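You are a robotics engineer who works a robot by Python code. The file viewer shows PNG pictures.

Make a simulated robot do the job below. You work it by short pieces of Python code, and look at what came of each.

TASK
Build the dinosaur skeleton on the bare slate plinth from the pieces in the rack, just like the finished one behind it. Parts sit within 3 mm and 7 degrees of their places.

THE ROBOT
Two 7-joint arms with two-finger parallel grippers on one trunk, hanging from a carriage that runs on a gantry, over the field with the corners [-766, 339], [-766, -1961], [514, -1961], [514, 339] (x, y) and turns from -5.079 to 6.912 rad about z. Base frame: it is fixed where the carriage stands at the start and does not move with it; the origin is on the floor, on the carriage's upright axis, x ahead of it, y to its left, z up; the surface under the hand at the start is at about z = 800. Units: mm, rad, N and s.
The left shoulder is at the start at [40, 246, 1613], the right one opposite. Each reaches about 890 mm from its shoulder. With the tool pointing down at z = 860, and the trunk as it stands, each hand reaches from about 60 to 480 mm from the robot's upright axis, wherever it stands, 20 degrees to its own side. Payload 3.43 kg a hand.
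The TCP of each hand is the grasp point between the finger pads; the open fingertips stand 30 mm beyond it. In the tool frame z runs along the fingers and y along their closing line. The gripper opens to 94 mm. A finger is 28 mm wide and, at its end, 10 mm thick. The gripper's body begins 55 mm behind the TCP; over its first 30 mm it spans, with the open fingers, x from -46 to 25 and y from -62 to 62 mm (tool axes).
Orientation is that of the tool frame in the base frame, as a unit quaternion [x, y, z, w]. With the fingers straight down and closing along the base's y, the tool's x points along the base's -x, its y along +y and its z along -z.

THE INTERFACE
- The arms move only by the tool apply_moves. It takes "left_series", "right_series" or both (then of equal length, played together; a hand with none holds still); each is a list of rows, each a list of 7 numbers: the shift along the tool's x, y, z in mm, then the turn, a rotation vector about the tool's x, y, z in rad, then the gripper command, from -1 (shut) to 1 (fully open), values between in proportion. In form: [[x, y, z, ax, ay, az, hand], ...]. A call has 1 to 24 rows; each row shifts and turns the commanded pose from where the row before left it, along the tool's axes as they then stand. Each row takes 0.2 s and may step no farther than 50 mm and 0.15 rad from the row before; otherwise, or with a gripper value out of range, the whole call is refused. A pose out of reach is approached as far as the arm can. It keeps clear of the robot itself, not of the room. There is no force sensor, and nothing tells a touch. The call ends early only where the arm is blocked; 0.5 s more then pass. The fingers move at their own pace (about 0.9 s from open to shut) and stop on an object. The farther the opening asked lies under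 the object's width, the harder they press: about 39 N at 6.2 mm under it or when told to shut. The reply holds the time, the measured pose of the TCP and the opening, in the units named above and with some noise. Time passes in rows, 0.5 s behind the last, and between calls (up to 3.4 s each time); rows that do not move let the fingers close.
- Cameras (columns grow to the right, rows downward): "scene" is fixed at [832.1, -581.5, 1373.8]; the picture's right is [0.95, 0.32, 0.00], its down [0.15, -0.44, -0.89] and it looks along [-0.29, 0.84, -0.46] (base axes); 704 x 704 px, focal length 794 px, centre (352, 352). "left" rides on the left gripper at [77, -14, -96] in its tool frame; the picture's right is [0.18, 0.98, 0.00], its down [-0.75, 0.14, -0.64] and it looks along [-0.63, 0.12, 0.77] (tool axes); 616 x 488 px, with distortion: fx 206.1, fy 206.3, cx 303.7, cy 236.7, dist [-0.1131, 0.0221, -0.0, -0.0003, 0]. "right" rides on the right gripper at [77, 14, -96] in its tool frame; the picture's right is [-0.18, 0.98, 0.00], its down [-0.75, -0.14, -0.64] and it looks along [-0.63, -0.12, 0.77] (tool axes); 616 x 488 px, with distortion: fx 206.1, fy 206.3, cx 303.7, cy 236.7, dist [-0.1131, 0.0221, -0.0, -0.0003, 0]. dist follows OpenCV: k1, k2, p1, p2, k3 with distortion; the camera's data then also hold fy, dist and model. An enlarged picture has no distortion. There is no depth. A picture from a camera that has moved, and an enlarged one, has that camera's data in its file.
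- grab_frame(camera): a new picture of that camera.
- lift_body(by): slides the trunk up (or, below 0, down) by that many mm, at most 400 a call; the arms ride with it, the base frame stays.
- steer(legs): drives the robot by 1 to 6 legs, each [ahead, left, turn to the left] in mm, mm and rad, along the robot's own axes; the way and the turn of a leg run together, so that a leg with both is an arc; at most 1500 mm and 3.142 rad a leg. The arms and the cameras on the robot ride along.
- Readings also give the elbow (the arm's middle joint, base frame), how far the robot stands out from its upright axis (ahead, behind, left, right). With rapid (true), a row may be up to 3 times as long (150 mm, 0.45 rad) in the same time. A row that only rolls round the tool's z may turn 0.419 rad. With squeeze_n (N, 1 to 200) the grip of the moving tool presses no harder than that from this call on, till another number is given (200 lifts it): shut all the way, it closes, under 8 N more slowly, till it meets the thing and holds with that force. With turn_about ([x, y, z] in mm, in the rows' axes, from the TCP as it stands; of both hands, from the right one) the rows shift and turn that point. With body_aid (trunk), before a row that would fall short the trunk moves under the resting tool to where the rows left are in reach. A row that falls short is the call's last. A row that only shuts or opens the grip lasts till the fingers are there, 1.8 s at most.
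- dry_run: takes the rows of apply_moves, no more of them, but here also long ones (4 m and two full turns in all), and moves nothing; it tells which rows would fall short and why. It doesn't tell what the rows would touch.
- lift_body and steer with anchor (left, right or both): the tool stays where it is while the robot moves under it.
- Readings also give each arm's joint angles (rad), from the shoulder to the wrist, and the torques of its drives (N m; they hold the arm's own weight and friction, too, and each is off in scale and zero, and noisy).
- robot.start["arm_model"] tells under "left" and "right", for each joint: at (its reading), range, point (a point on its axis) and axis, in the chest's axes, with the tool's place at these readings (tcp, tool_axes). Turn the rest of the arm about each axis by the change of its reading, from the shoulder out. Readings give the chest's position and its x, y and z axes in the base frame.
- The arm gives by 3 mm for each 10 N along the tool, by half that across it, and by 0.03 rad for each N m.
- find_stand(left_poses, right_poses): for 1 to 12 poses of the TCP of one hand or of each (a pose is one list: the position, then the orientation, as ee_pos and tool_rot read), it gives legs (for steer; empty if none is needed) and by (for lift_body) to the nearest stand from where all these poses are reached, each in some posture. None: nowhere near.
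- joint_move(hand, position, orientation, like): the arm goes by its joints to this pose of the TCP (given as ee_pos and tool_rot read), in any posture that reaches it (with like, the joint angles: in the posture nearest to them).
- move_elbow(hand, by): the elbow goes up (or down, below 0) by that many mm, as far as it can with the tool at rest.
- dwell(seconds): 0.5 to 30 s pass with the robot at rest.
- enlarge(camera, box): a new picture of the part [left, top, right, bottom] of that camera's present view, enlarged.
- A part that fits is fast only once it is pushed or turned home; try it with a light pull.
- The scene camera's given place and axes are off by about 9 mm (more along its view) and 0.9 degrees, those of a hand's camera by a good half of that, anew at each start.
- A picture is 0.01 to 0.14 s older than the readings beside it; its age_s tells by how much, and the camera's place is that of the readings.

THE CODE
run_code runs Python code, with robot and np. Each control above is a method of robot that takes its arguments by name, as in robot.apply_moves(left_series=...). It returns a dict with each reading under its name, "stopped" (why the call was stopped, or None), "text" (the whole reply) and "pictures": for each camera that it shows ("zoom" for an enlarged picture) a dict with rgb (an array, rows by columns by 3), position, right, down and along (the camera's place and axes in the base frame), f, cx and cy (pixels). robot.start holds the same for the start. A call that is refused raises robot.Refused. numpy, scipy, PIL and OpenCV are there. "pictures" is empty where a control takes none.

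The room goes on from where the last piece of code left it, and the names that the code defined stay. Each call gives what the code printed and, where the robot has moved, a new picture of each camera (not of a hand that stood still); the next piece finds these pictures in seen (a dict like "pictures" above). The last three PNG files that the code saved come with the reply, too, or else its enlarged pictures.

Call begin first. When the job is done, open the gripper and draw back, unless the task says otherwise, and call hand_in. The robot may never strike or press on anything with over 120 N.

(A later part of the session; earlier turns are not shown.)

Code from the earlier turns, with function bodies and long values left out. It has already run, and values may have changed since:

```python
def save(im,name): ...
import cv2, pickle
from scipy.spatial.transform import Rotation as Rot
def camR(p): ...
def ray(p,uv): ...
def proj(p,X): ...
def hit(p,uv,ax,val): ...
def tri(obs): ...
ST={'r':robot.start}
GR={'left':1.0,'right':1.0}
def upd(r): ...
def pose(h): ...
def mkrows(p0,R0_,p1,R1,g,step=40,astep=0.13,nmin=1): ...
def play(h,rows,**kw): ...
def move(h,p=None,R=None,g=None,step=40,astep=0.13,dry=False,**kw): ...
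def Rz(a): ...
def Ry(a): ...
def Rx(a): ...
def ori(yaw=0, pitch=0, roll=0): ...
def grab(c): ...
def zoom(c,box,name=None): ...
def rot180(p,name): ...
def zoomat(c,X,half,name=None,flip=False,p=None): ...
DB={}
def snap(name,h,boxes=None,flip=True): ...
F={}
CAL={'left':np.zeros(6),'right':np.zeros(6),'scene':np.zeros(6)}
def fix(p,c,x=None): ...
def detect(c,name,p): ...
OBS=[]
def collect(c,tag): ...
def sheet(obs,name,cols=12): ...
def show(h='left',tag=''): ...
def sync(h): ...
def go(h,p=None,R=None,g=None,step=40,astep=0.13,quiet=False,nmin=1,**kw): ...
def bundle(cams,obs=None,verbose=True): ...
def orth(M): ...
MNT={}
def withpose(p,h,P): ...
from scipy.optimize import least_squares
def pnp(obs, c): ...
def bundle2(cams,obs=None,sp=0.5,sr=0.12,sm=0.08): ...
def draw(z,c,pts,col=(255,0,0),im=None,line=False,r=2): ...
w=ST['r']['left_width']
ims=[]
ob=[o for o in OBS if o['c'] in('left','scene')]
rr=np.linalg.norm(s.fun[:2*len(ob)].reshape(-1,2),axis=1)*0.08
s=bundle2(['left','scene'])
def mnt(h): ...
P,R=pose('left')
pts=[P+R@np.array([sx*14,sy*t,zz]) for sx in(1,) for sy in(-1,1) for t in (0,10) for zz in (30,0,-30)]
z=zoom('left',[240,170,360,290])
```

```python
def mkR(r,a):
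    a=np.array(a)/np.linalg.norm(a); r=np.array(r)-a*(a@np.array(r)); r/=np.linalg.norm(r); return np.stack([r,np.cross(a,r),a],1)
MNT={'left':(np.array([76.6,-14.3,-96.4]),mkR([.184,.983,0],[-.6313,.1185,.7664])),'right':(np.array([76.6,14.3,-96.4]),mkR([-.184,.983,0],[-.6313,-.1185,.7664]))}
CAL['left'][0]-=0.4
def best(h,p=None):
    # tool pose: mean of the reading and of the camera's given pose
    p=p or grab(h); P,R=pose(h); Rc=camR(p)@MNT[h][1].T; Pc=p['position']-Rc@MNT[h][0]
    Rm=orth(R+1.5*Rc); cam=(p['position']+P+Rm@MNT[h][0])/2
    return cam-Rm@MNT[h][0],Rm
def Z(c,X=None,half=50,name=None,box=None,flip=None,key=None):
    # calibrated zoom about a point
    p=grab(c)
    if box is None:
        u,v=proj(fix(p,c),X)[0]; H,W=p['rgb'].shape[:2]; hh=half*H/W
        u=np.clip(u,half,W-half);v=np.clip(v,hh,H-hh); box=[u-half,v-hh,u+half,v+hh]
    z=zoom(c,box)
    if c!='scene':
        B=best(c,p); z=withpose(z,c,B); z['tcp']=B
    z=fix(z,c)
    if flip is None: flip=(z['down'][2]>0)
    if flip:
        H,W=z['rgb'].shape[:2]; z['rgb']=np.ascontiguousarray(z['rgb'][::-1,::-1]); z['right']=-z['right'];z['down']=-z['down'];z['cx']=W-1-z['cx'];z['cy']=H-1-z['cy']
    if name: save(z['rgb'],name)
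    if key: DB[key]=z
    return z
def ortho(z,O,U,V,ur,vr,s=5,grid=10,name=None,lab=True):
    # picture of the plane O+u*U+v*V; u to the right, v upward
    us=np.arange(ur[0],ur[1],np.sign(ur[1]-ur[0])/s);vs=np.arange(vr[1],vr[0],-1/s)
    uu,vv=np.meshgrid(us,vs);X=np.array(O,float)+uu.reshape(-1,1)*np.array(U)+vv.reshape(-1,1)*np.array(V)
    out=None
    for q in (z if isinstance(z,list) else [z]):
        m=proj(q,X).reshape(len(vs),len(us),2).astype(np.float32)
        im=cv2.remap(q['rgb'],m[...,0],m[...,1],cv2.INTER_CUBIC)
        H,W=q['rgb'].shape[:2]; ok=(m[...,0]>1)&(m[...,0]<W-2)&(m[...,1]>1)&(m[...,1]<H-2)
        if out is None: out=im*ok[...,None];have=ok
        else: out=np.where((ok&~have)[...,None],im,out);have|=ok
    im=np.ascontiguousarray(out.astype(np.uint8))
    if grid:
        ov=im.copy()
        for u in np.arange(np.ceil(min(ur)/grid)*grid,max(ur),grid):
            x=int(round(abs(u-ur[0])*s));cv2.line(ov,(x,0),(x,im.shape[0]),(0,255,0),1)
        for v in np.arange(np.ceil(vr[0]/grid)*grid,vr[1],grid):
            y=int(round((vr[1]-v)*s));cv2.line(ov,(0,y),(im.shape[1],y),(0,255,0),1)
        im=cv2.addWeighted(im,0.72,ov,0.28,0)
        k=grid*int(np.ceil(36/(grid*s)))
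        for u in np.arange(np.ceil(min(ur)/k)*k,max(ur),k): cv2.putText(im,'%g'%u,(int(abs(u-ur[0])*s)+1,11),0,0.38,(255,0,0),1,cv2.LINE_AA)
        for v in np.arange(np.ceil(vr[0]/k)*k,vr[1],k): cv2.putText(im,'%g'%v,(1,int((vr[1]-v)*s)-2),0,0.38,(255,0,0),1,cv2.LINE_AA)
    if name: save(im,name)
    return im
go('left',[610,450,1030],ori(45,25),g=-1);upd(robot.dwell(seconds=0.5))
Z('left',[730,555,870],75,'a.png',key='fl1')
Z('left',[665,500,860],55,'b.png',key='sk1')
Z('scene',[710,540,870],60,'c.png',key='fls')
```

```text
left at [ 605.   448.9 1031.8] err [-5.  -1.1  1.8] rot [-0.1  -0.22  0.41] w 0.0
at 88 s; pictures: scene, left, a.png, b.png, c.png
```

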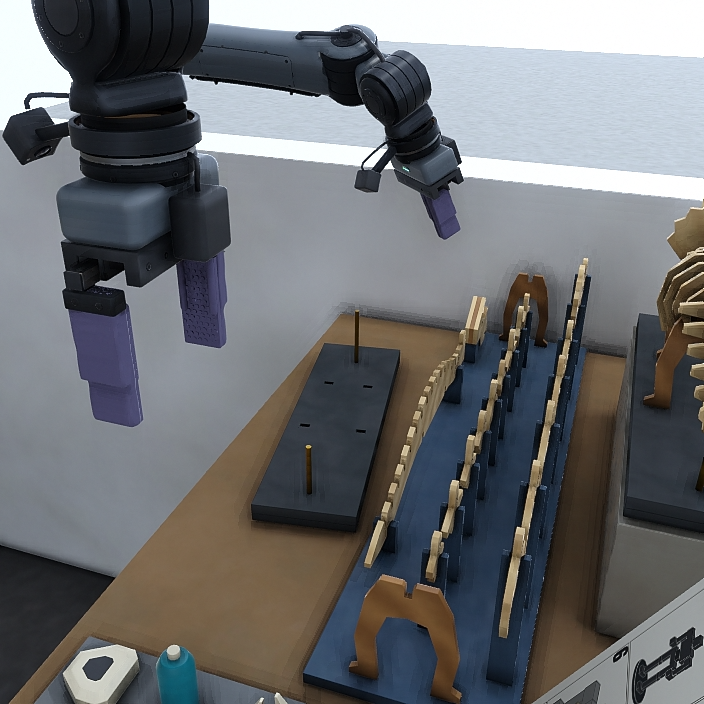

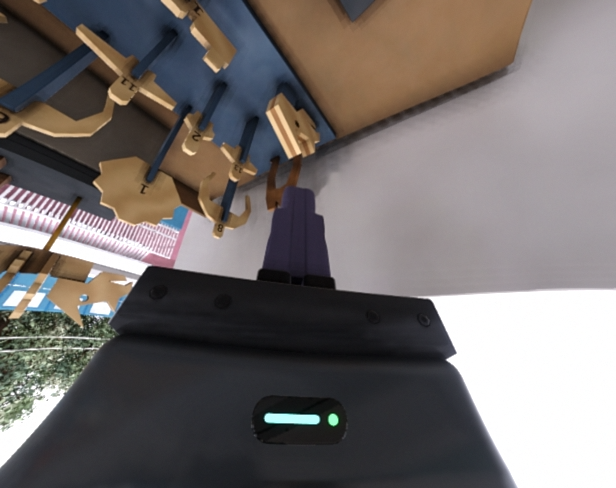

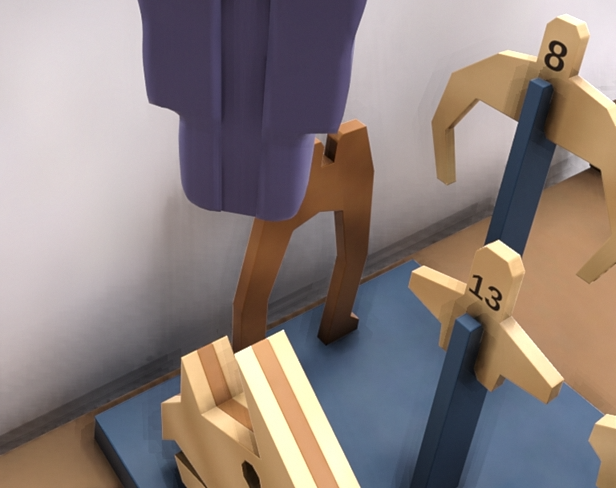

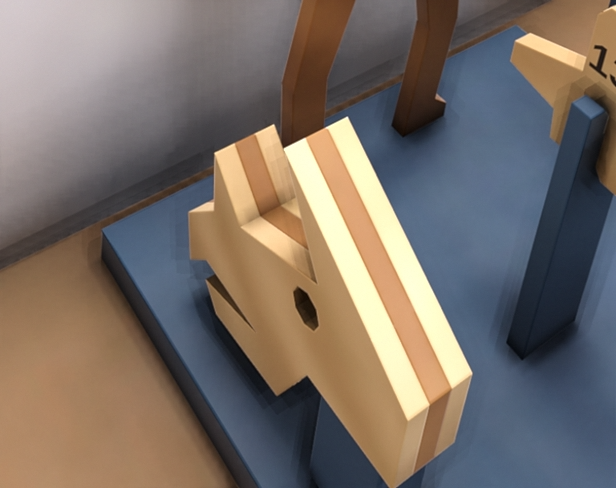

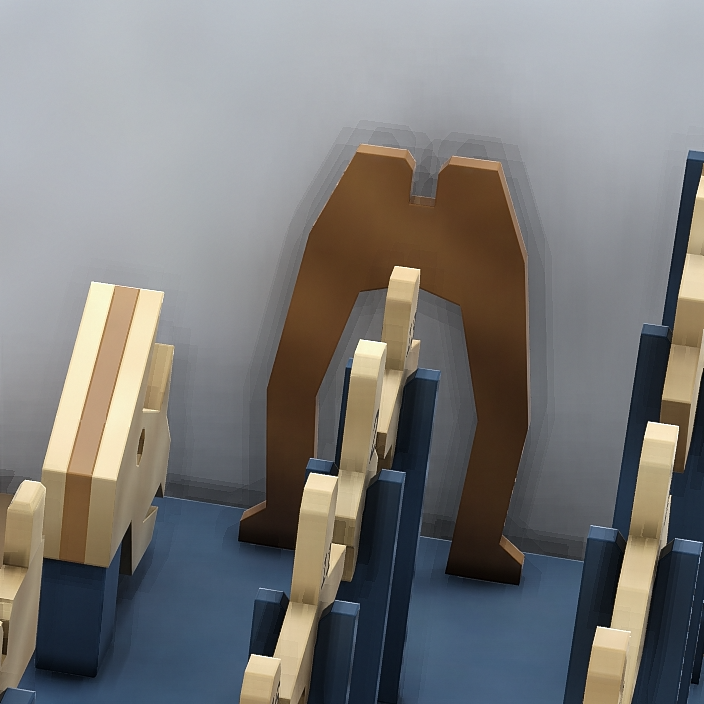

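```python
def go(h,p=None,R=None,g=None,step=40,astep=0.13,quiet=False,nmin=1,**kw):
    p0,R0_=best(h)
    p=p0 if p is None else np.array(p,float); R=R0_ if R is None else R
    if g is not None: GR[h]=g
    rows=mkrows(p0,R0_,p,R,GR[h],step,astep,nmin)
    r=play(h,rows,**kw)
    if r.get('stopped') or 'short' in r['text']: print('!!',r['text'][:400])
    p2,R2=best(h)
    if not quiet: print(h,'at',p2,'err',p2-p,'rot',np.degrees(Rot.from_matrix(R2@R.T).as_rotvec()),'w',r[h+'_width'])
    return r
def wait(s=0.5): return upd(robot.dwell(seconds=s))
def grip(h,g,**kw):
    GR[h]=g; r=upd(robot.apply_moves(**{h+'_series':[[0,0,0,0,0,0,float(g)]]},**kw)); return r[h+'_width']
a=DB['fl1'];b=DB['sk1'];c=DB['fls']
print('leg top right',tri([(a,(364,126)),(c,(498,171))]))
print('foot',tri([(a,(358,327)),(b,(444,113)),(c,(520,585))]))
print('foot inner',tri([(a,(324,345)),(b,(403,137)),(c,(446,574))]))
print('skull top',tri([(b,(347,117)),(c,(163,291))]),tri([(b,(285,148)),(c,(91,282))]))
print('rack corner',hit(b,(103,231),2,812),hit(a,(413,261),2,812),hit(b,(103,258),2,800))
print('wall',hit(b,(10,265),2,800),hit(a,(10,452),2,800),hit(a,(590,168),2,800))
go('left',[665,500,1060],ori(0,0),g=1);wait()
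Z('left',[730,555,870],75,'a.png',key='fl2')
print(ST['r']['left_elbow'])
```

```text
leg top right (array([739.76, 540.12, 925.38]), [array([-0.2,  1.7]), array([ 1.3, -2.2])])
foot (array([759.68, 539.56, 813.56]), [array([-0.8,  1.8]), array([-0.1,  2.5]), array([ 4.5, -4.6])])
foot inner (array([740.48, 539.82, 812.81]), [array([0.5, 1.6]), array([-1.6,  1.7]), array([ 3.4, -3.3])])
skull top (array([666.94, 493.97, 900.64]), [array([-1. ,  3.6]), array([ 2.4, -2.3])]) (array([649.11, 493.81, 900.52]), [array([-1.6,  4.8]), array([ 3.2, -2.8])])
rack corner [639.72 559.18 812.  ] [817.77 559.41 812.  ] [640.05 559.32 800.  ]
wall [615.56 571.3  800.  ] [609.73 570.65 800.  ] [1001.63  572.07  800.  ]
left at [ 665.32  500.99 1059.38] err [ 0.32  0.99 -0.62] rot [ 0.07  0.27 -0.33] w 93.7
[371.1, 300.2, 1212.6]
at 92 s; pictures: scene, left, a.png
```

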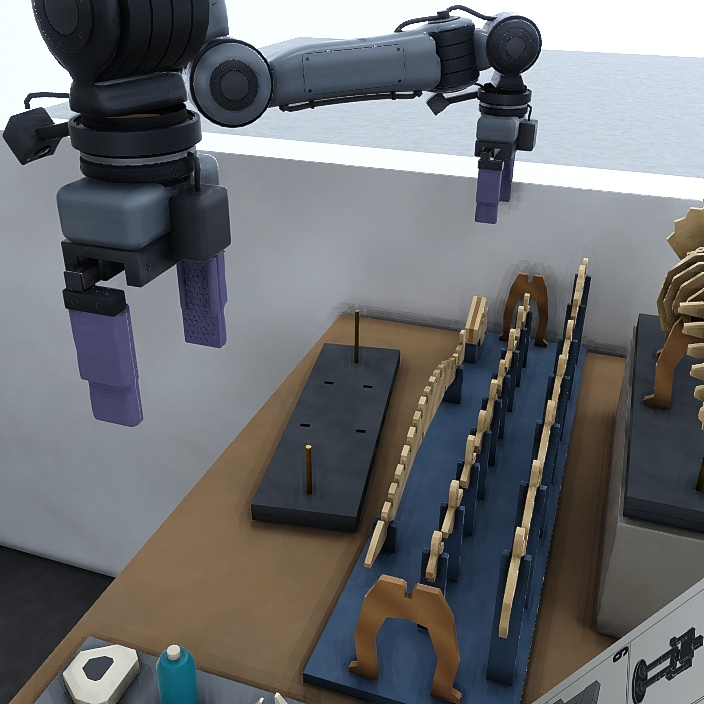

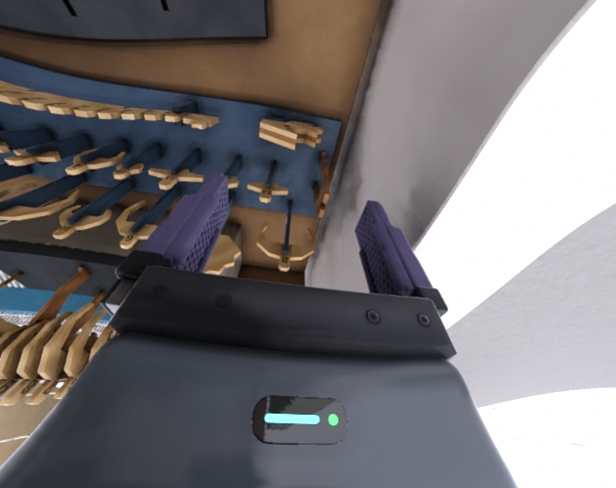

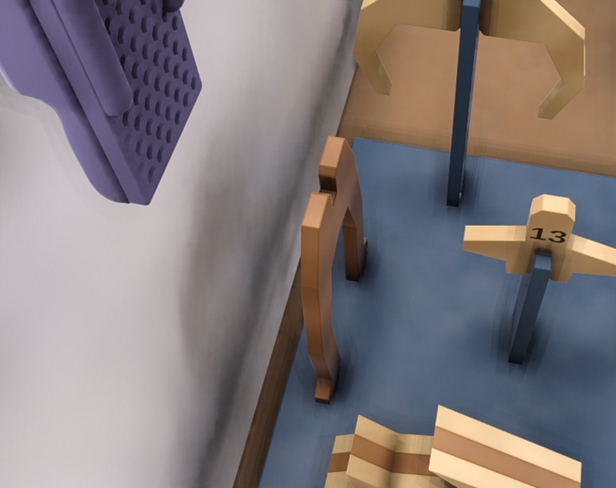

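```python
w1=Z('left',box=[400,0,616,171],name='a.png',flip=False,key='w1')
w2=Z('scene',box=[400,130,520,250],name='b.png',key='w2')
w3=Z('scene',box=[560,300,660,400],name='c.png',key='w3')
```

```text
at 92 s; pictures: a.png, b.png, c.png
```

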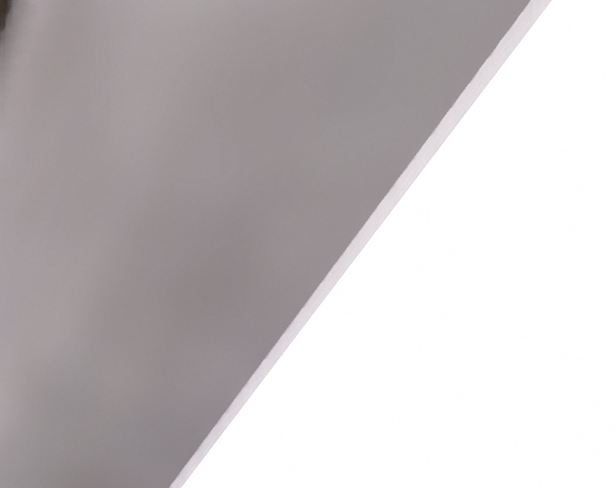

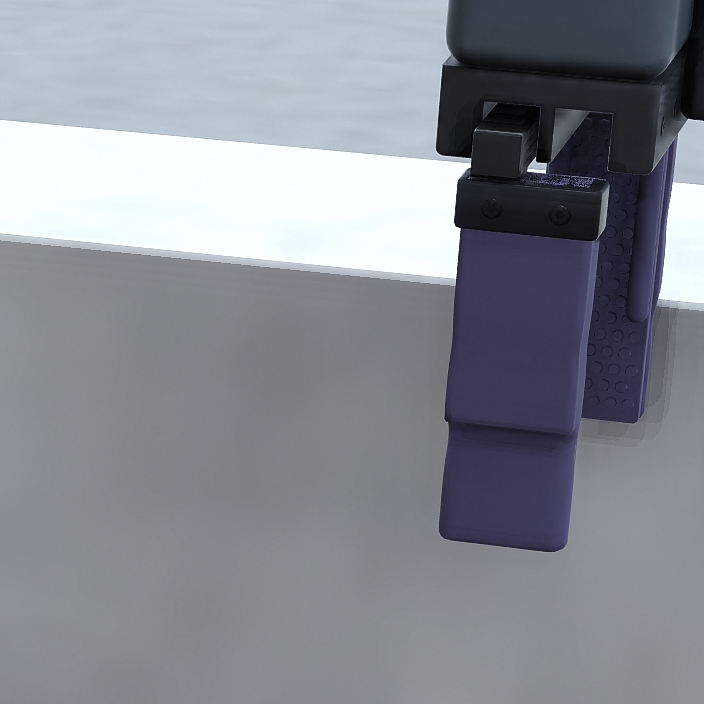

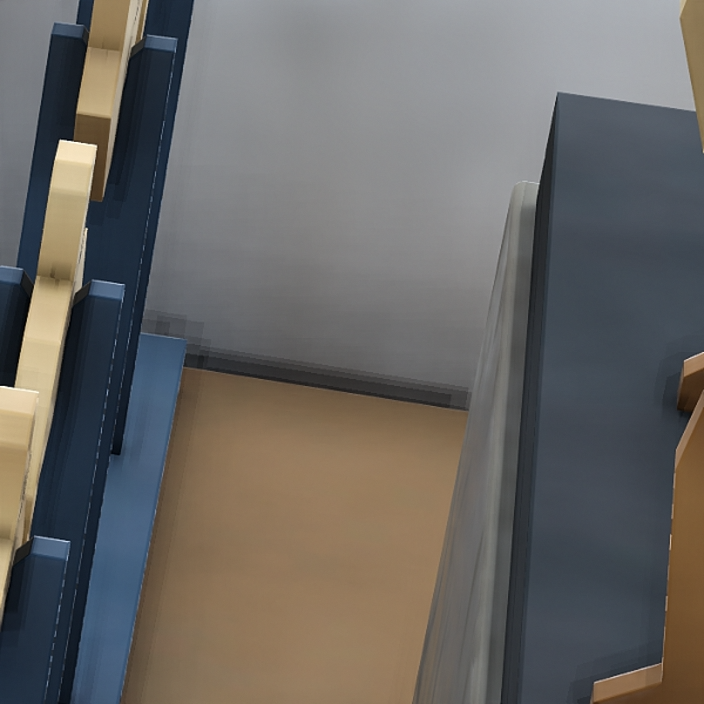

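```python
def yz(obs):
    A=[];b=[]
    for p,uv in obs:
        o,d=ray(p,uv); n=np.array([-d[2],d[1]]);n/=np.linalg.norm(n);A.append(n);b.append(n@o[1:])
    return np.linalg.lstsq(np.array(A),np.array(b),rcond=None)[0]
print(yz([(w1,(527,1)),(w2,(1,242))]),yz([(w1,(170,487)),(w2,(400,280))]),yz([(w1,(550,1)),(w2,(1,234))]))
print(hit(w3,(300,385),2,800))
f2=DB['fl2']
print(tri([(f2,(347,138)),(DB['fl1'],(364,126)),(DB['fls'],(498,171))]))
print(hit(f2,(329,136),2,925),hit(f2,(347,138),2,925),hit(f2,(315,401),2,812),hit(f2,(331,403),2,812))
ortho(DB['fls'],[0,540,0],[1,0,0],[0,0,1],(675,775),(805,935),5,10,'a.png')
zr=Z('scene',[700,-115,860],80,'c.png',key='rls')
go('left',[650,400,1100],ori(0,0))
```

```text
[ 588.83 1045.9 ] [ 589.3 1046.3] [ 590.29 1047.59]
[840.84 570.03 800.  ]
(array([739.84, 540.15, 925.4 ]), [array([-0. ,  0.4]), array([-0.1,  1.5]), array([ 1.6, -2.3])])
[739.95 546.54 925.  ] [740.29 540.28 925.  ] [686.36 547.07 812.  ] [686.81 540.46 812.  ]
!! t: 93.7
left_ee_pos: [656.5, 431.1, 1088.1]
left_tool_rot: [0.0, 1.0, 0.003, -0.001]
left_width: 93.7
left_joint angles: [0.096, 0.197, 0.22, 1.703, 0.55, -1.888, -0.771]
left_joint torques: [14.27, 7.99, 1.88, 7.12, -0.12, -0.04, -0.12]
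left_elbow: [328.6, 319.5, 1207.5]
left hand out of reach, approached as far as the arm can: row 3 (row 3: the arm would meet the robot's body; short by 35.0 mm a
left at [ 656.63  431.08 1088.22] err [  6.63  31.08 -11.78] rot [ 0.3   0.1  -0.12] w 93.7
at 94 s; pictures: scene, left, a.png, c.png
```

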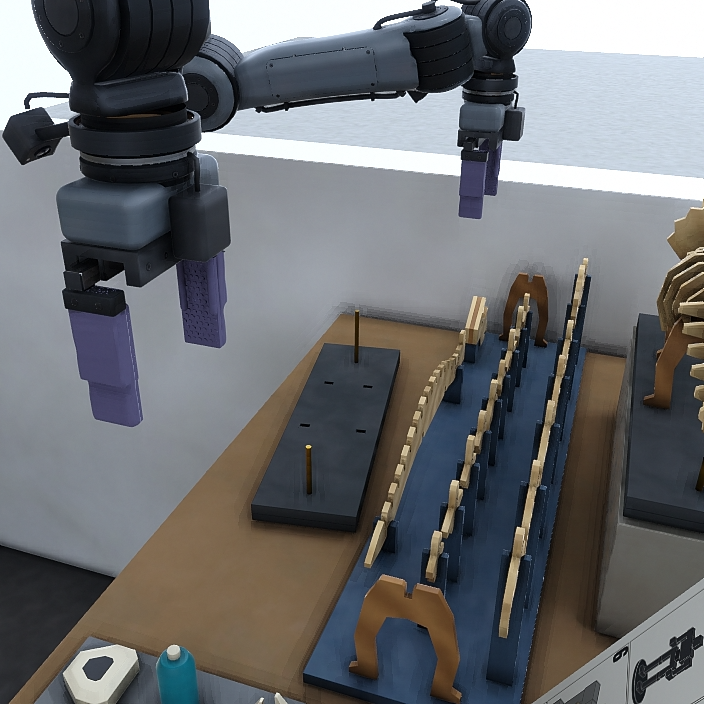

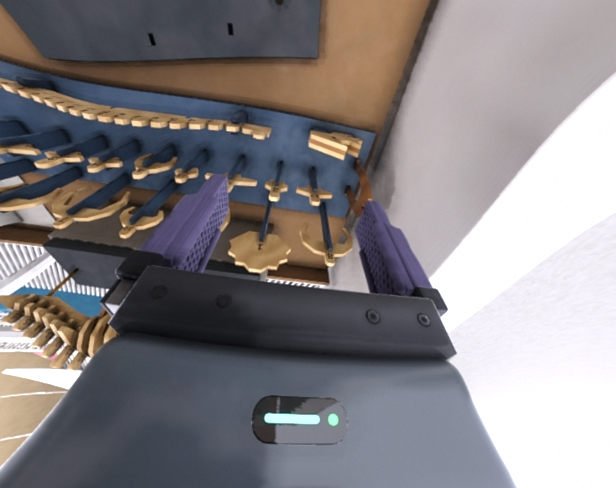

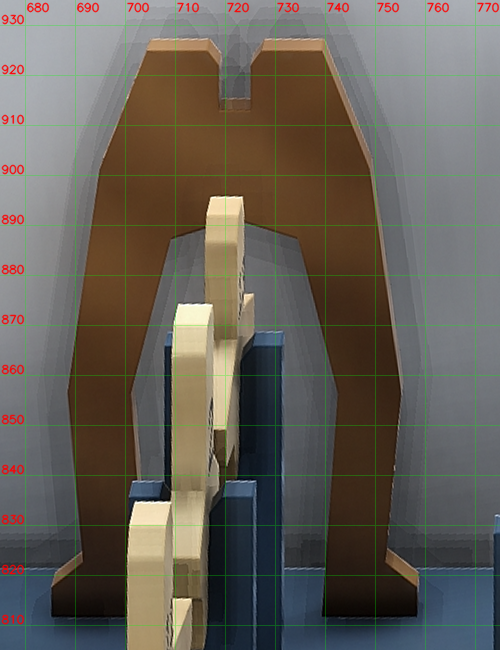

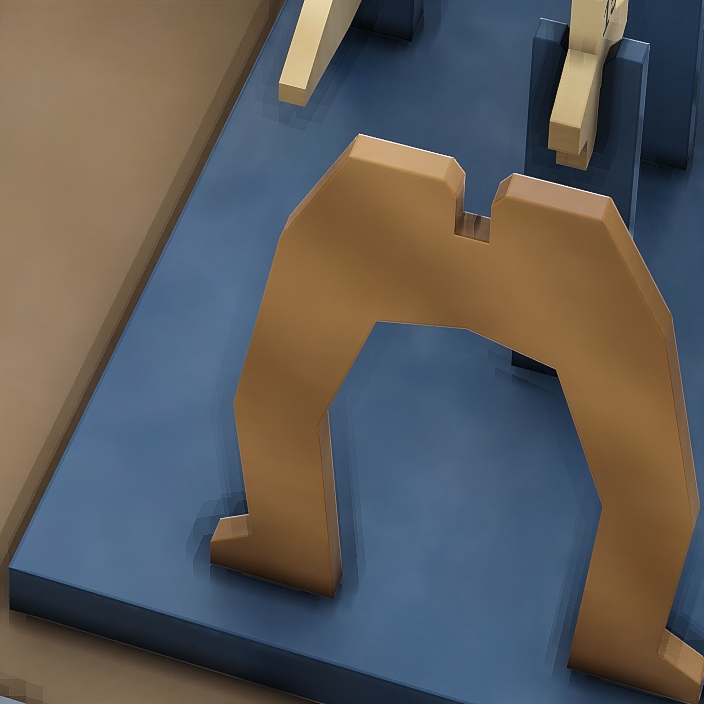

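```python
go('left',[630,420,1010],ori(0,45),g=-1);wait()
VS={}
def views(tag,ys,X,half=50):
    out=[Z('left',[X[0],y,X[1]],half) for y in ys]; VS.setdefault(tag,[]).extend(out); return out
def sweep(yc):
    p=grab('left')
    for tag,X in (('sp',(658,865)),('mid',(722,885)),('back',(790,930))):
        for z in views(tag,[yc-60,yc,yc+60],X,50): z['yc']=yc
sweep(440)
go('left',[630,260,1010],ori(0,45));wait();sweep(260)
go('left',[630,80,1010],ori(0,45));wait();sweep(80)
ortho(VS['sp'],[655,0,0],[0,1,0],[0,0,1],(550,-50),(800,930),2.2,10,'a.png')
ortho(VS['mid'],[719,0,0],[0,1,0],[0,0,1],(550,-100),(800,950),2.2,10,'b.png')
ortho(VS['back'],[787,0,0],[0,1,0],[0,0,1],(570,-150),(820,1010),2,10,'c.png')
```

```text
left at [ 629.36  420.04 1009.62] err [-0.64  0.04 -0.38] rot [-0.22  0.61 -0.17] w 0.1
left at [ 629.78  257.58 1011.16] err [-0.22 -2.42  1.16] rot [-0.03  0.18  0.5 ] w 0.1
left at [ 628.93   82.25 1008.8 ] err [-1.07  2.25 -1.2 ] rot [-0.01 -0.33 -0.19] w 0.1
at 101 s; pictures: scene, left, a.png, b.png, c.png
```

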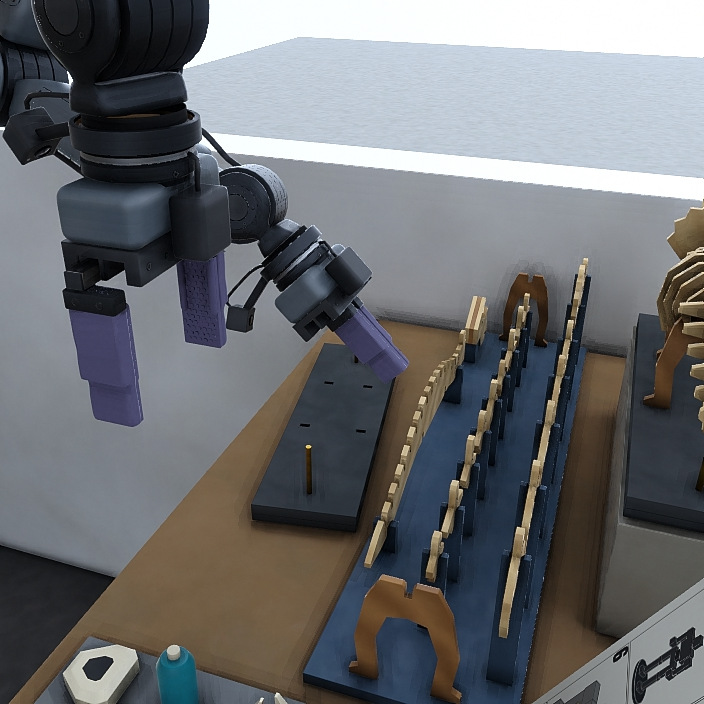

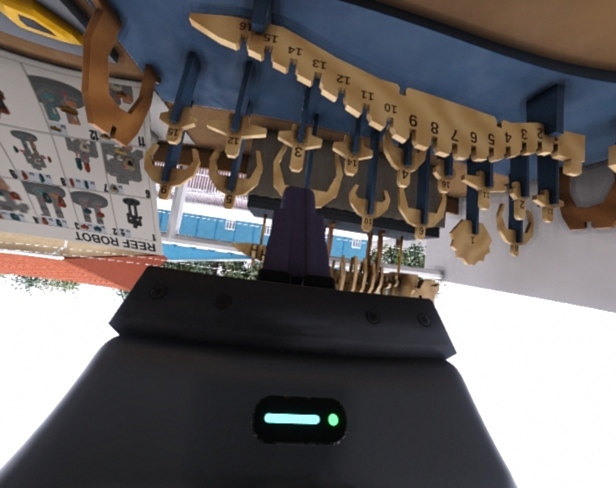

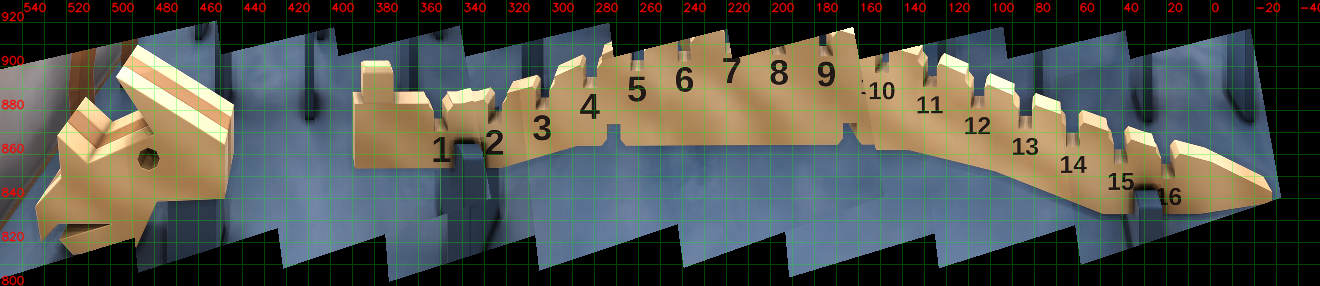

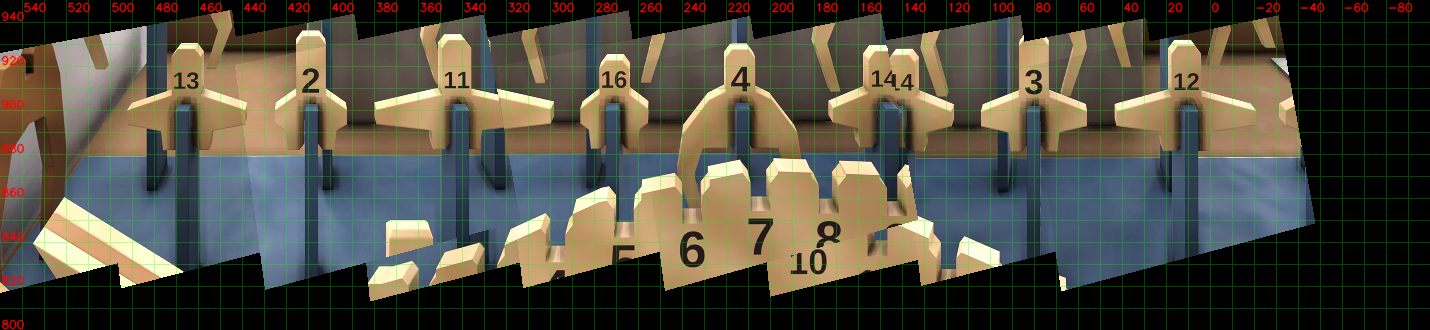

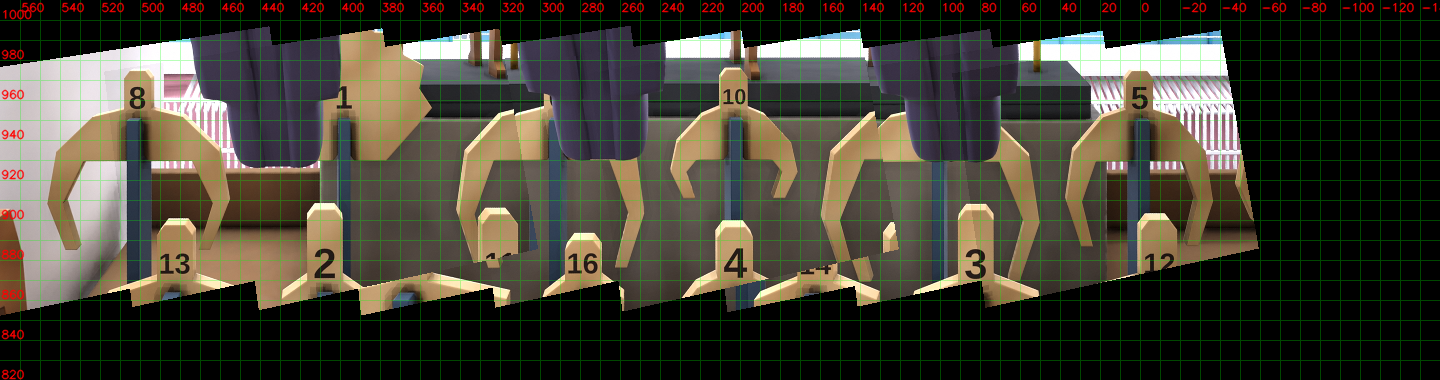

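```python
def patch(zs,x,yr,zr,s=3):
    im=ortho(zs,[x,0,0],[0,1,0],[0,0,1],yr,zr,s,0); return im
def ncc(a,b):
    a=a.astype(float);b=b.astype(float);m=(a.sum(2)>0)&(b.sum(2)>0)
    if m.sum()<200: return -1
    a=a[m]-a[m].mean(0);b=b[m]-b[m].mean(0);return (a*b).sum()/np.sqrt((a*a).sum()*(b*b).sum())
allv=VS['sp']+VS['mid']+VS['back']
def sweepx(c1,c2,yr,zr,xs):
    A=[z for z in allv if z['yc']==c1];B=[z for z in allv if z['yc']==c2]
    sc=[ncc(patch(A,x,yr,zr),patch(B,x,yr,zr)) for x in xs]; i=int(np.argmax(sc)); return xs[i],round(sc[i],2)
print('spine',sweepx(440,260,(370,300),(858,880),np.arange(645,665,.5)),sweepx(260,80,(200,140),(868,900),np.arange(645,665,.5)))
print('mid',sweepx(440,260,(352,336),(905,935),np.arange(700,725,.5)),sweepx(260,80,(155,140),(905,930),np.arange(700,725,.5)))
print('back',sweepx(260,80,(215,190),(950,975),np.arange(770,795,.5)),sweepx(440,260,(420,370),(940,985),np.arange(770,795,.5)))
go('left',[640,-10,1020],ori(0,30));wait()
rl=Z('left',[722,-115,870],70,'a.png',key='rl1')
z=Z('left',[715,-50,900],50,'b.png',key='p15')
z=Z('left',[785,-90,940],50,'c.png',key='p9')
```

```text
spine (np.float64(657.5), np.float64(0.74)) (np.float64(645.0), np.float64(0.46))
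mid (np.float64(724.5), np.float64(0.16)) (np.float64(720.5), np.float64(-0.05))
back (np.float64(791.5), np.float64(0.05)) (np.float64(794.5), np.float64(0.65))
left at [ 640.42  -10.75 1020.67] err [ 0.42 -0.75  0.67] rot [-0.03  0.03 -0.13] w 0.1
at 104 s; pictures: scene, left, a.png, b.png, c.png
```

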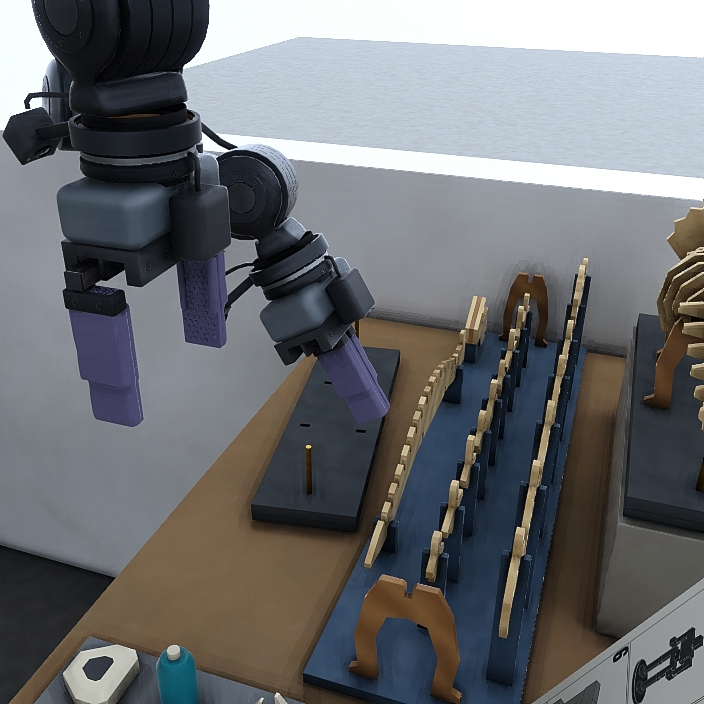

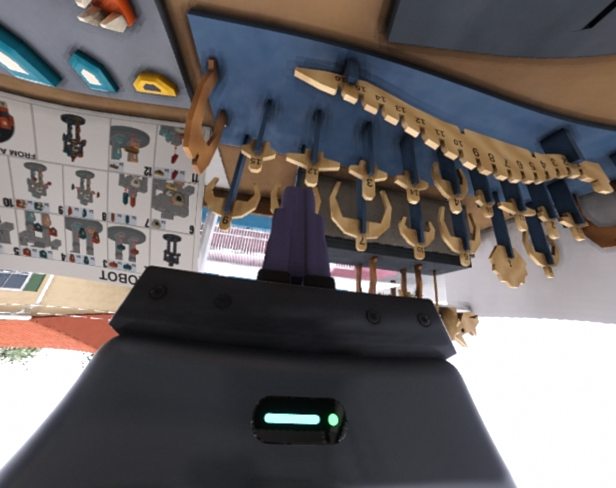

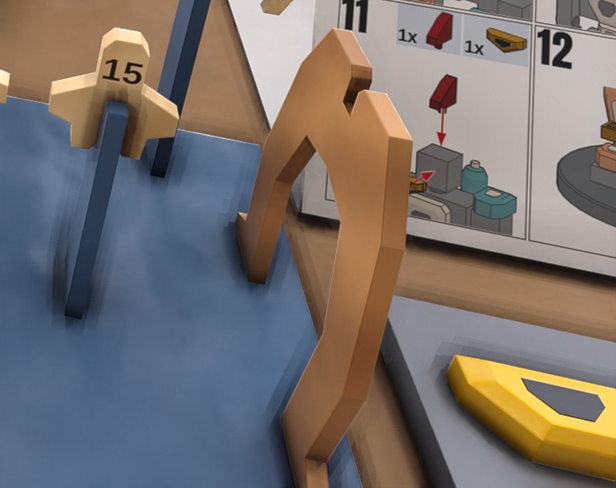

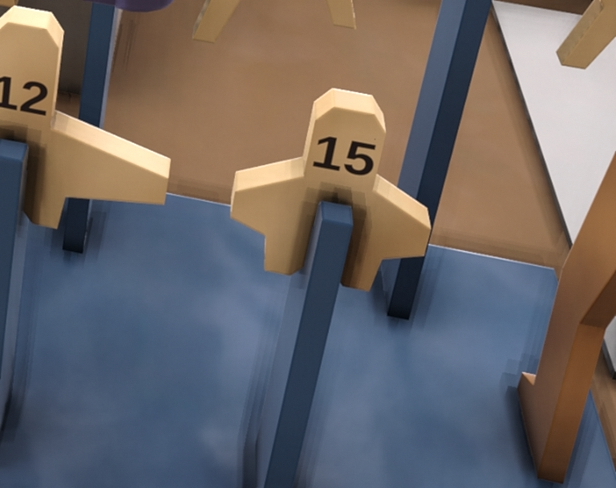

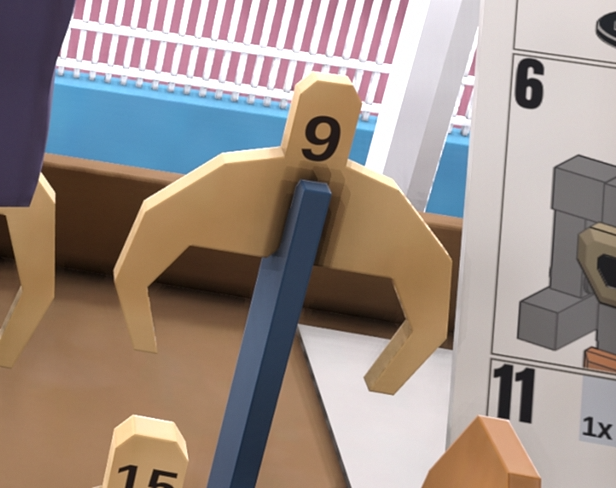

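```python
print('spine',sweepx(440,260,(370,300),(858,880),np.arange(645,680,.5)),sweepx(260,80,(200,140),(868,900),np.arange(645,680,.5)))
print('mid',sweepx(440,260,(356,332),(900,935),np.arange(715,745,.5)),sweepx(260,80,(158,138),(900,930),np.arange(715,745,.5)))
print('back',sweepx(260,80,(215,190),(945,975),np.arange(785,815,.5)),sweepx(440,260,(420,370),(940,985),np.arange(785,815,.5)))
a=DB['rl1'];c=DB['rls']
print('top -x end, -y face',tri([(a,(391,96)),(c,(352,161))]))
print('top +x end, -y face',tri([(a,(352,31)),(c,(599,220))]))
print('hip vertex',tri([(a,(411,142)),(c,(279,240))]),tri([(a,(403,249)),(c,(234,405))]))
print('foot in',tri([(a,(265,283)),(c,(568,666))]))
```

```text
spine (np.float64(657.5), np.float64(0.74)) (np.float64(645.0), np.float64(0.46))
mid (np.float64(727.5), np.float64(0.48)) (np.float64(738.0), np.float64(0.55))
back (np.float64(803.0), np.float64(0.47)) (np.float64(796.5), np.float64(0.71))
top -x end, -y face (array([ 706.04, -126.91,  930.03]), [array([15.3, 18. ]), array([ 24.5, -16.7])])
top +x end, -y face (array([ 746.36, -127.58,  926.4 ]), [array([-0., -0.]), array([-0.1,  0.1])])
hip vertex (array([ 698.94, -135.27,  919.09]), [array([27.8, 31.8]), array([ 42.8, -26.4])]) (array([ 695.14, -142.85,  885.37]), [array([31.6, 37.9]), array([ 50.3, -26.7])])
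foot in (array([ 747.08, -127.64,  814.12]), [array([-0.3, -0.5]), array([-0.8,  0.5])])
at 104 s; pictures: none, as the robot has not moved
```

```python
z=Z('scene',[724,-127,870],75,key='rls2')
ortho(z,[0,-127.6,0],[1,0,0],[0,0,1],(670,780),(805,935),5,10,'a.png')
ortho(DB['rl1'],[0,-121.6,0],[1,0,0],[0,0,1],(670,780),(805,935),5,10,'b.png')
for p,R in [([724,-124,1000],ori(0,0)),([724,-124,930],ori(0,0))]:
    print(move('left',p,R,dry=True))
print(ST['r']['text'])
```

```text
left hand would fall short: row 5 (row 5: the arm would meet the robot's body; short by 8.0 mm and 0.035 rad; the last pose is in reach with the trunk moved by -100.0 mm; with body_aid the robot looks for a place from which the rows are in reach)
left hand would fall short: row 5 (row 5: the arm would meet the robot's body; short by 33.0 mm and 0.105 rad; the last pose is in reach with the trunk moved by -150.0 mm; with body_aid the robot looks for a place from which the rows are in reach)
t: 103.6
left_ee_pos: [641.7, -9.0, 1023.0]
left_tool_rot: [0.0, 0.966, 0.0, 0.259]
left_width: 0.1
left_joint angles: [-0.058, -0.152, -0.777, 1.585, 1.019, -0.979, -0.291]
left_joint torques: [7.93, -10.58, -2.65, 7.27, -0.47, 0.53, -0.03]
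left_elbow: [269.5, 171.6, 1202.2]
right_ee_pos: [574.7, -199.5, 1149.5]
right_tool_rot: [0.002, 1.0, 0.001, 0.002]
right_width: 94.1
right_joint angles: [1.473, 0.791, -1.881, 2.161, -1.285, -0.269, 2.915]
right_joint torques: [15.98, 1.72, 7.26, 1.03, 0.03, -0.02, -0.11]
right_elbow: [523.1, -465.3, 1499.1]
trunk travel left (down, up): [-687.0, 94.0]
robot x, y, heading: [224.2, -3.7, -0.0]
stands out: [443.0, 94.0, 312.0, 541.0]
chest position: [225.6, -0.4, 1533.6]
chest axes: [[1.0, -0.0015, 0.0], [0.0015, 1.0, 0.0], [0.0, 0.0, 1.0]]
at 104 s; pictures: scene, a.png, b.png
```

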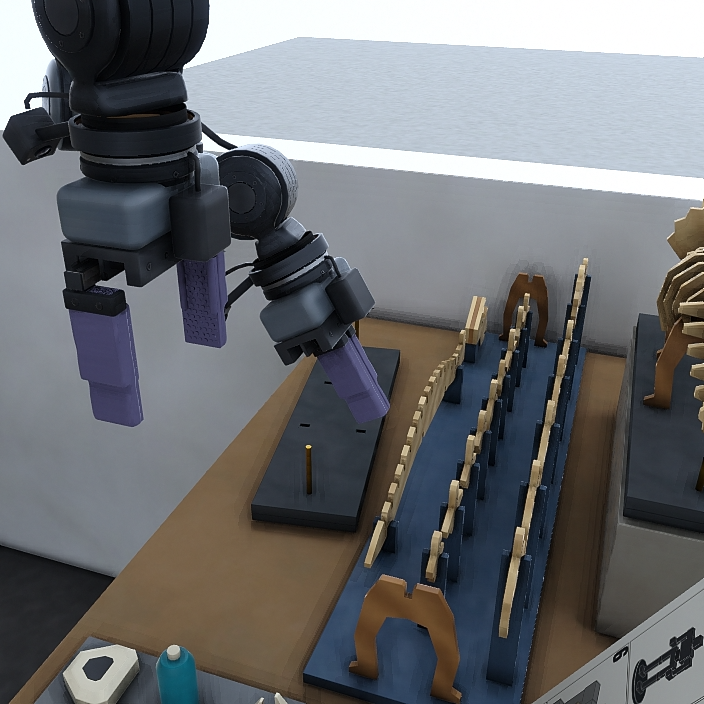

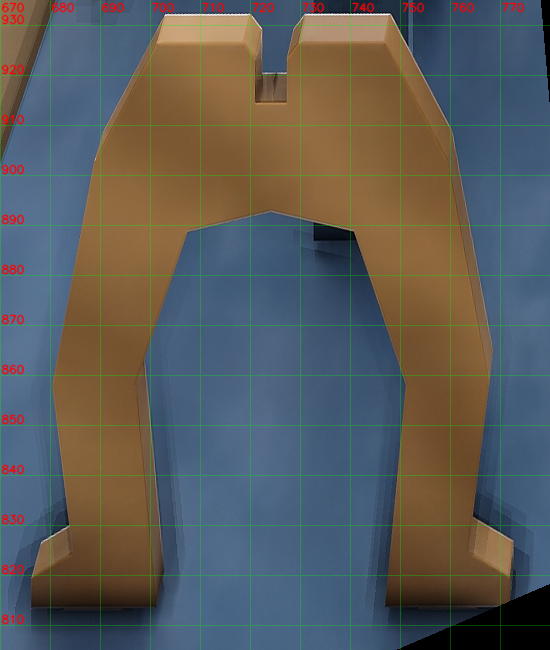

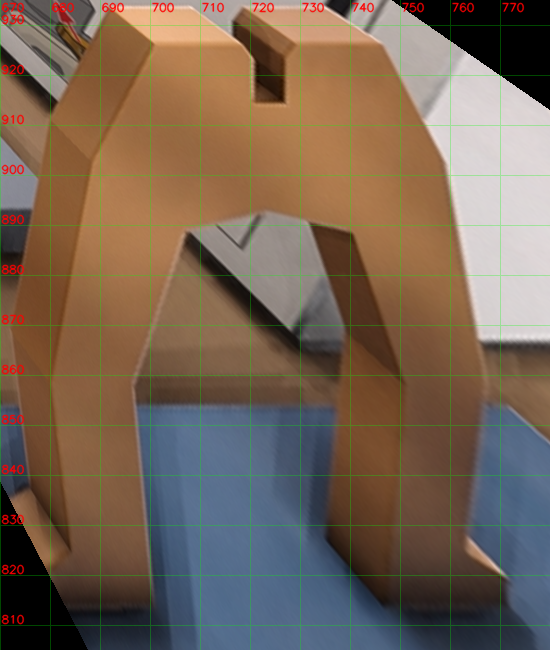

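```python
go('left',[560,150,1060],ori(0,10))
q=lambda R:[float(v) for v in Rot.from_matrix(R).as_quat()]
try:
    r=upd(robot.joint_move(hand='right',position=[380,-400,1150],orientation=q(ori(-20,0)),like=[-0.49,0.3,0.1,2.2,0,-1.7,0]))
    print(r['right_ee_pos'],r['right_joint angles'],r['right_elbow'])
except robot.Refused as e: print(e)
```

```text
left at [ 556.75  148.95 1060.04] err [-3.25 -1.05  0.04] rot [-0.06  0.04  0.05] w 0.1
it found no way there; nothing moved
at 105 s; pictures: scene, left
```

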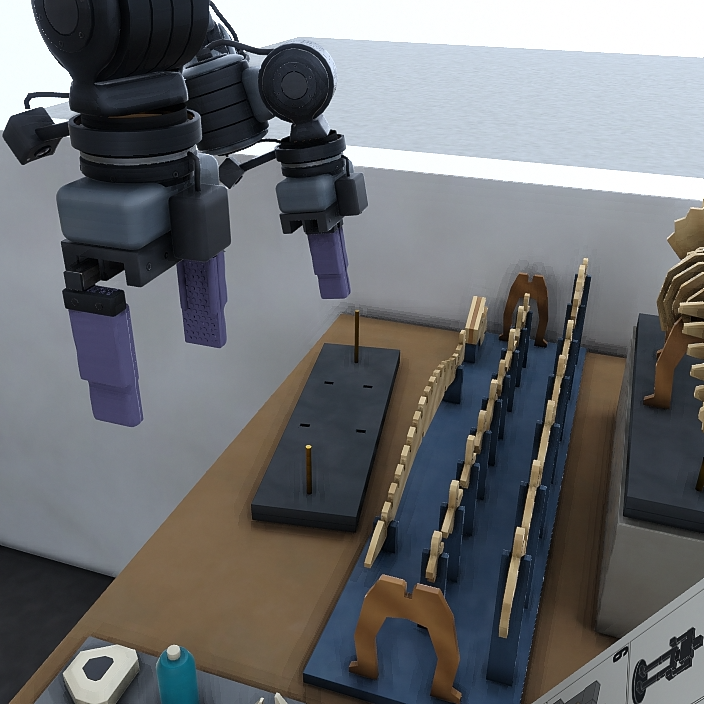

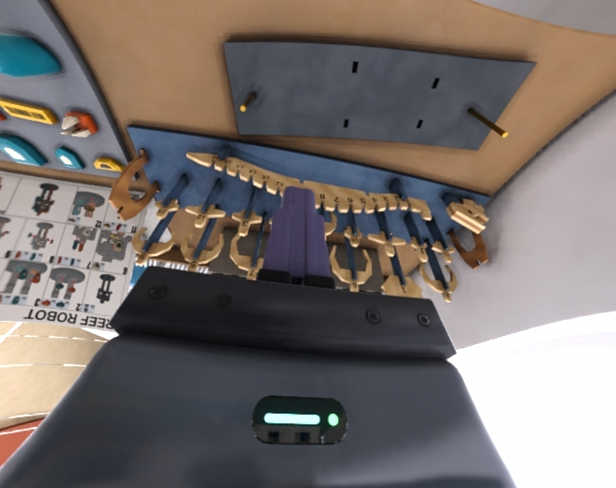

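```python
r=upd(robot.move_elbow(hand='right',by=-300)); print(r['right_elbow'],r['right_joint angles'])
print(move('right',[400,-400,1100],ori(-30,0),dry=True))
```

```text
[506.9, -470.8, 1455.9] [1.248, 0.819, -1.604, 2.143, -1.457, -0.332, 2.882]
every row is in reach
at 106 s; pictures: scene
```

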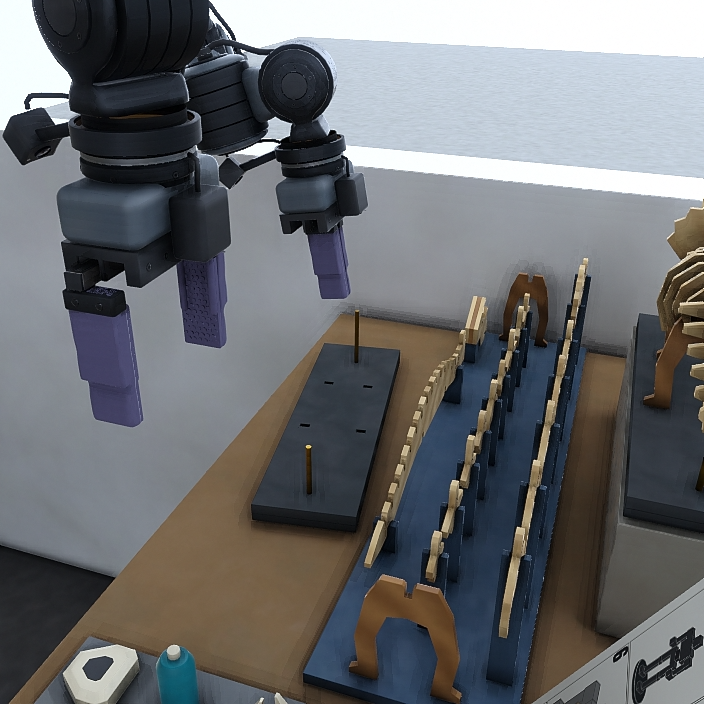

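```python
r=go('right',[400,-400,1100],ori(-30,0)); print(r['right_elbow'],r['right_joint angles'],r['stands out'])
```

```text
right at [ 398.05 -401.71 1100.04] err [-1.95 -1.71  0.04] rot [-0.04 -0.14  0.32] w 94.1
[243.1, -584.4, 1530.1] [1.115, 1.703, -1.944, 2.363, -0.883, -0.504, 2.553] [366.0, 94.0, 442.0, 658.0]
at 108 s; pictures: scene, right
```

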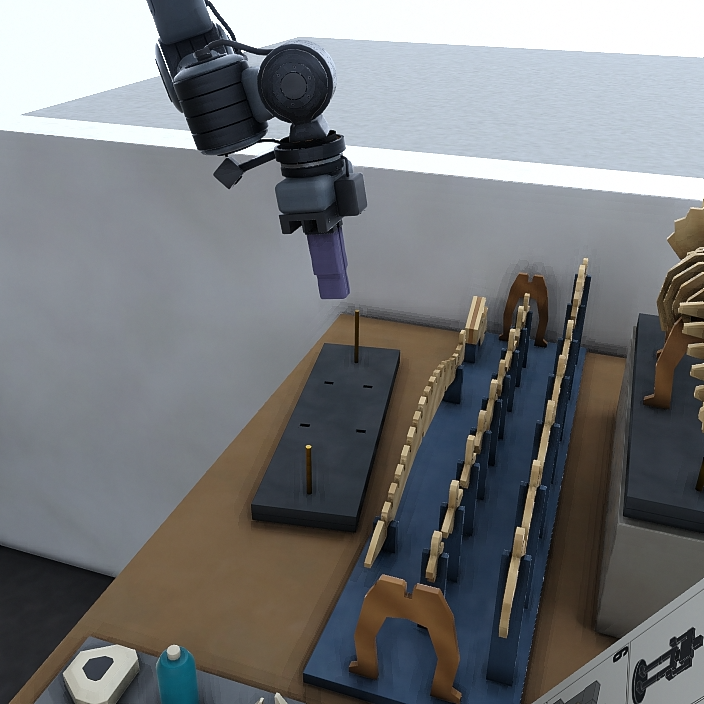

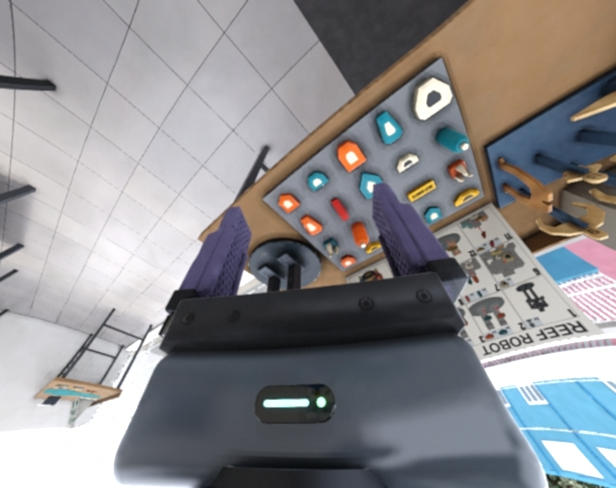

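```python
r=go('right',[330,-400,1100],ori(-30,0))
r=upd(robot.steer(legs=[[90,-40,0]]));print(r['robot x, y, heading'],r['chest position'])
go('left',[560,250,1000],ori(9,0));wait()
ob=collect('left','g0');print(pnp(ob,'left'))
go('left',[540,230,990],ori(80,0));wait()
ob=collect('left','g1');print(pnp(ob,'left'))
for p,R in [([724,-124,930],ori(0,0)),([803,-95,980],ori(90,0)),([722,540,900],ori(90,10)),([803,505,980],ori(90,0))]:
    print(move('left',p,R,dry=True))
save(np.zeros((8,8,3),np.uint8),'a.png')
```

```text
right at [ 329.87 -398.14 1099.65] err [-0.13  1.86 -0.35] rot [-0.17 -0.14 -0.21] w 94.1
[314.3, -45.5, 0.0] [315.5, -42.5, 1534.1]
left at [560.38 251.75 998.69] err [ 0.38  1.75 -1.31] rot [-0.16 -0.05  0.28] w 0.1
(array([-0.46, -0.43,  0.43,  0.  ,  0.  , -0.  ]), np.float64(0.10727966231417133))
left at [539.22 228.18 990.06] err [-0.78 -1.82  0.06] rot [ 0.08  0.04 -0.22] w 0.1
(array([-0.2 , -0.37,  0.63, -0.  , -0.  ,  0.  ]), np.float64(6.923083487301601e-13))
every row is in reach
every row is in reach
every row is in reach
every row is in reach
at 115 s; pictures: scene, right, left, a.png
```

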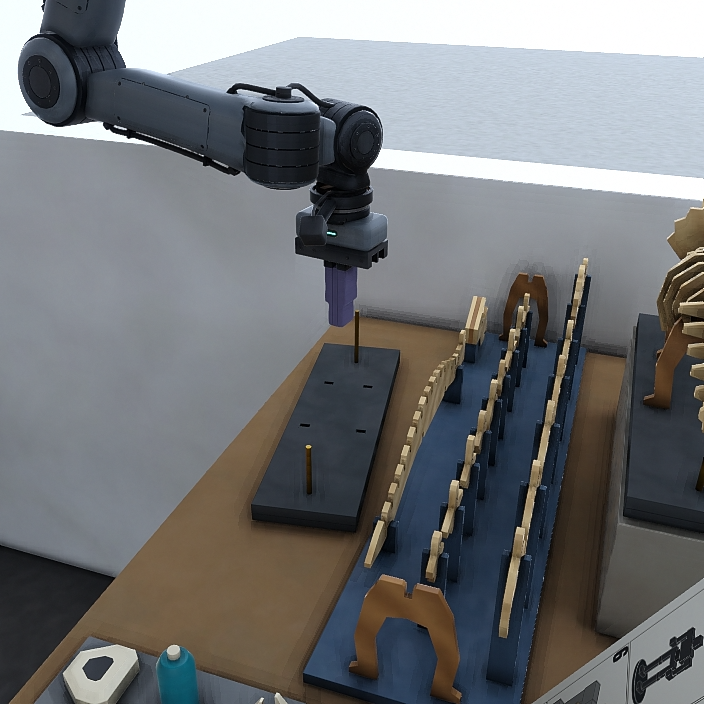

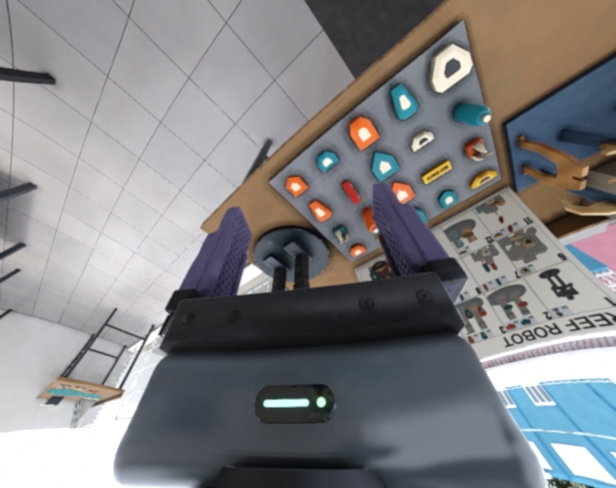

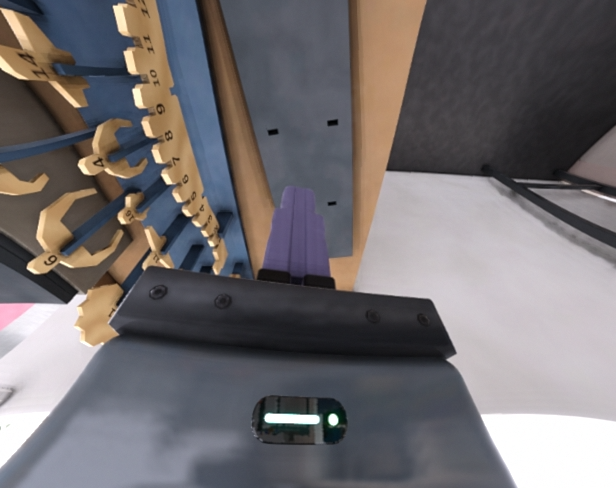

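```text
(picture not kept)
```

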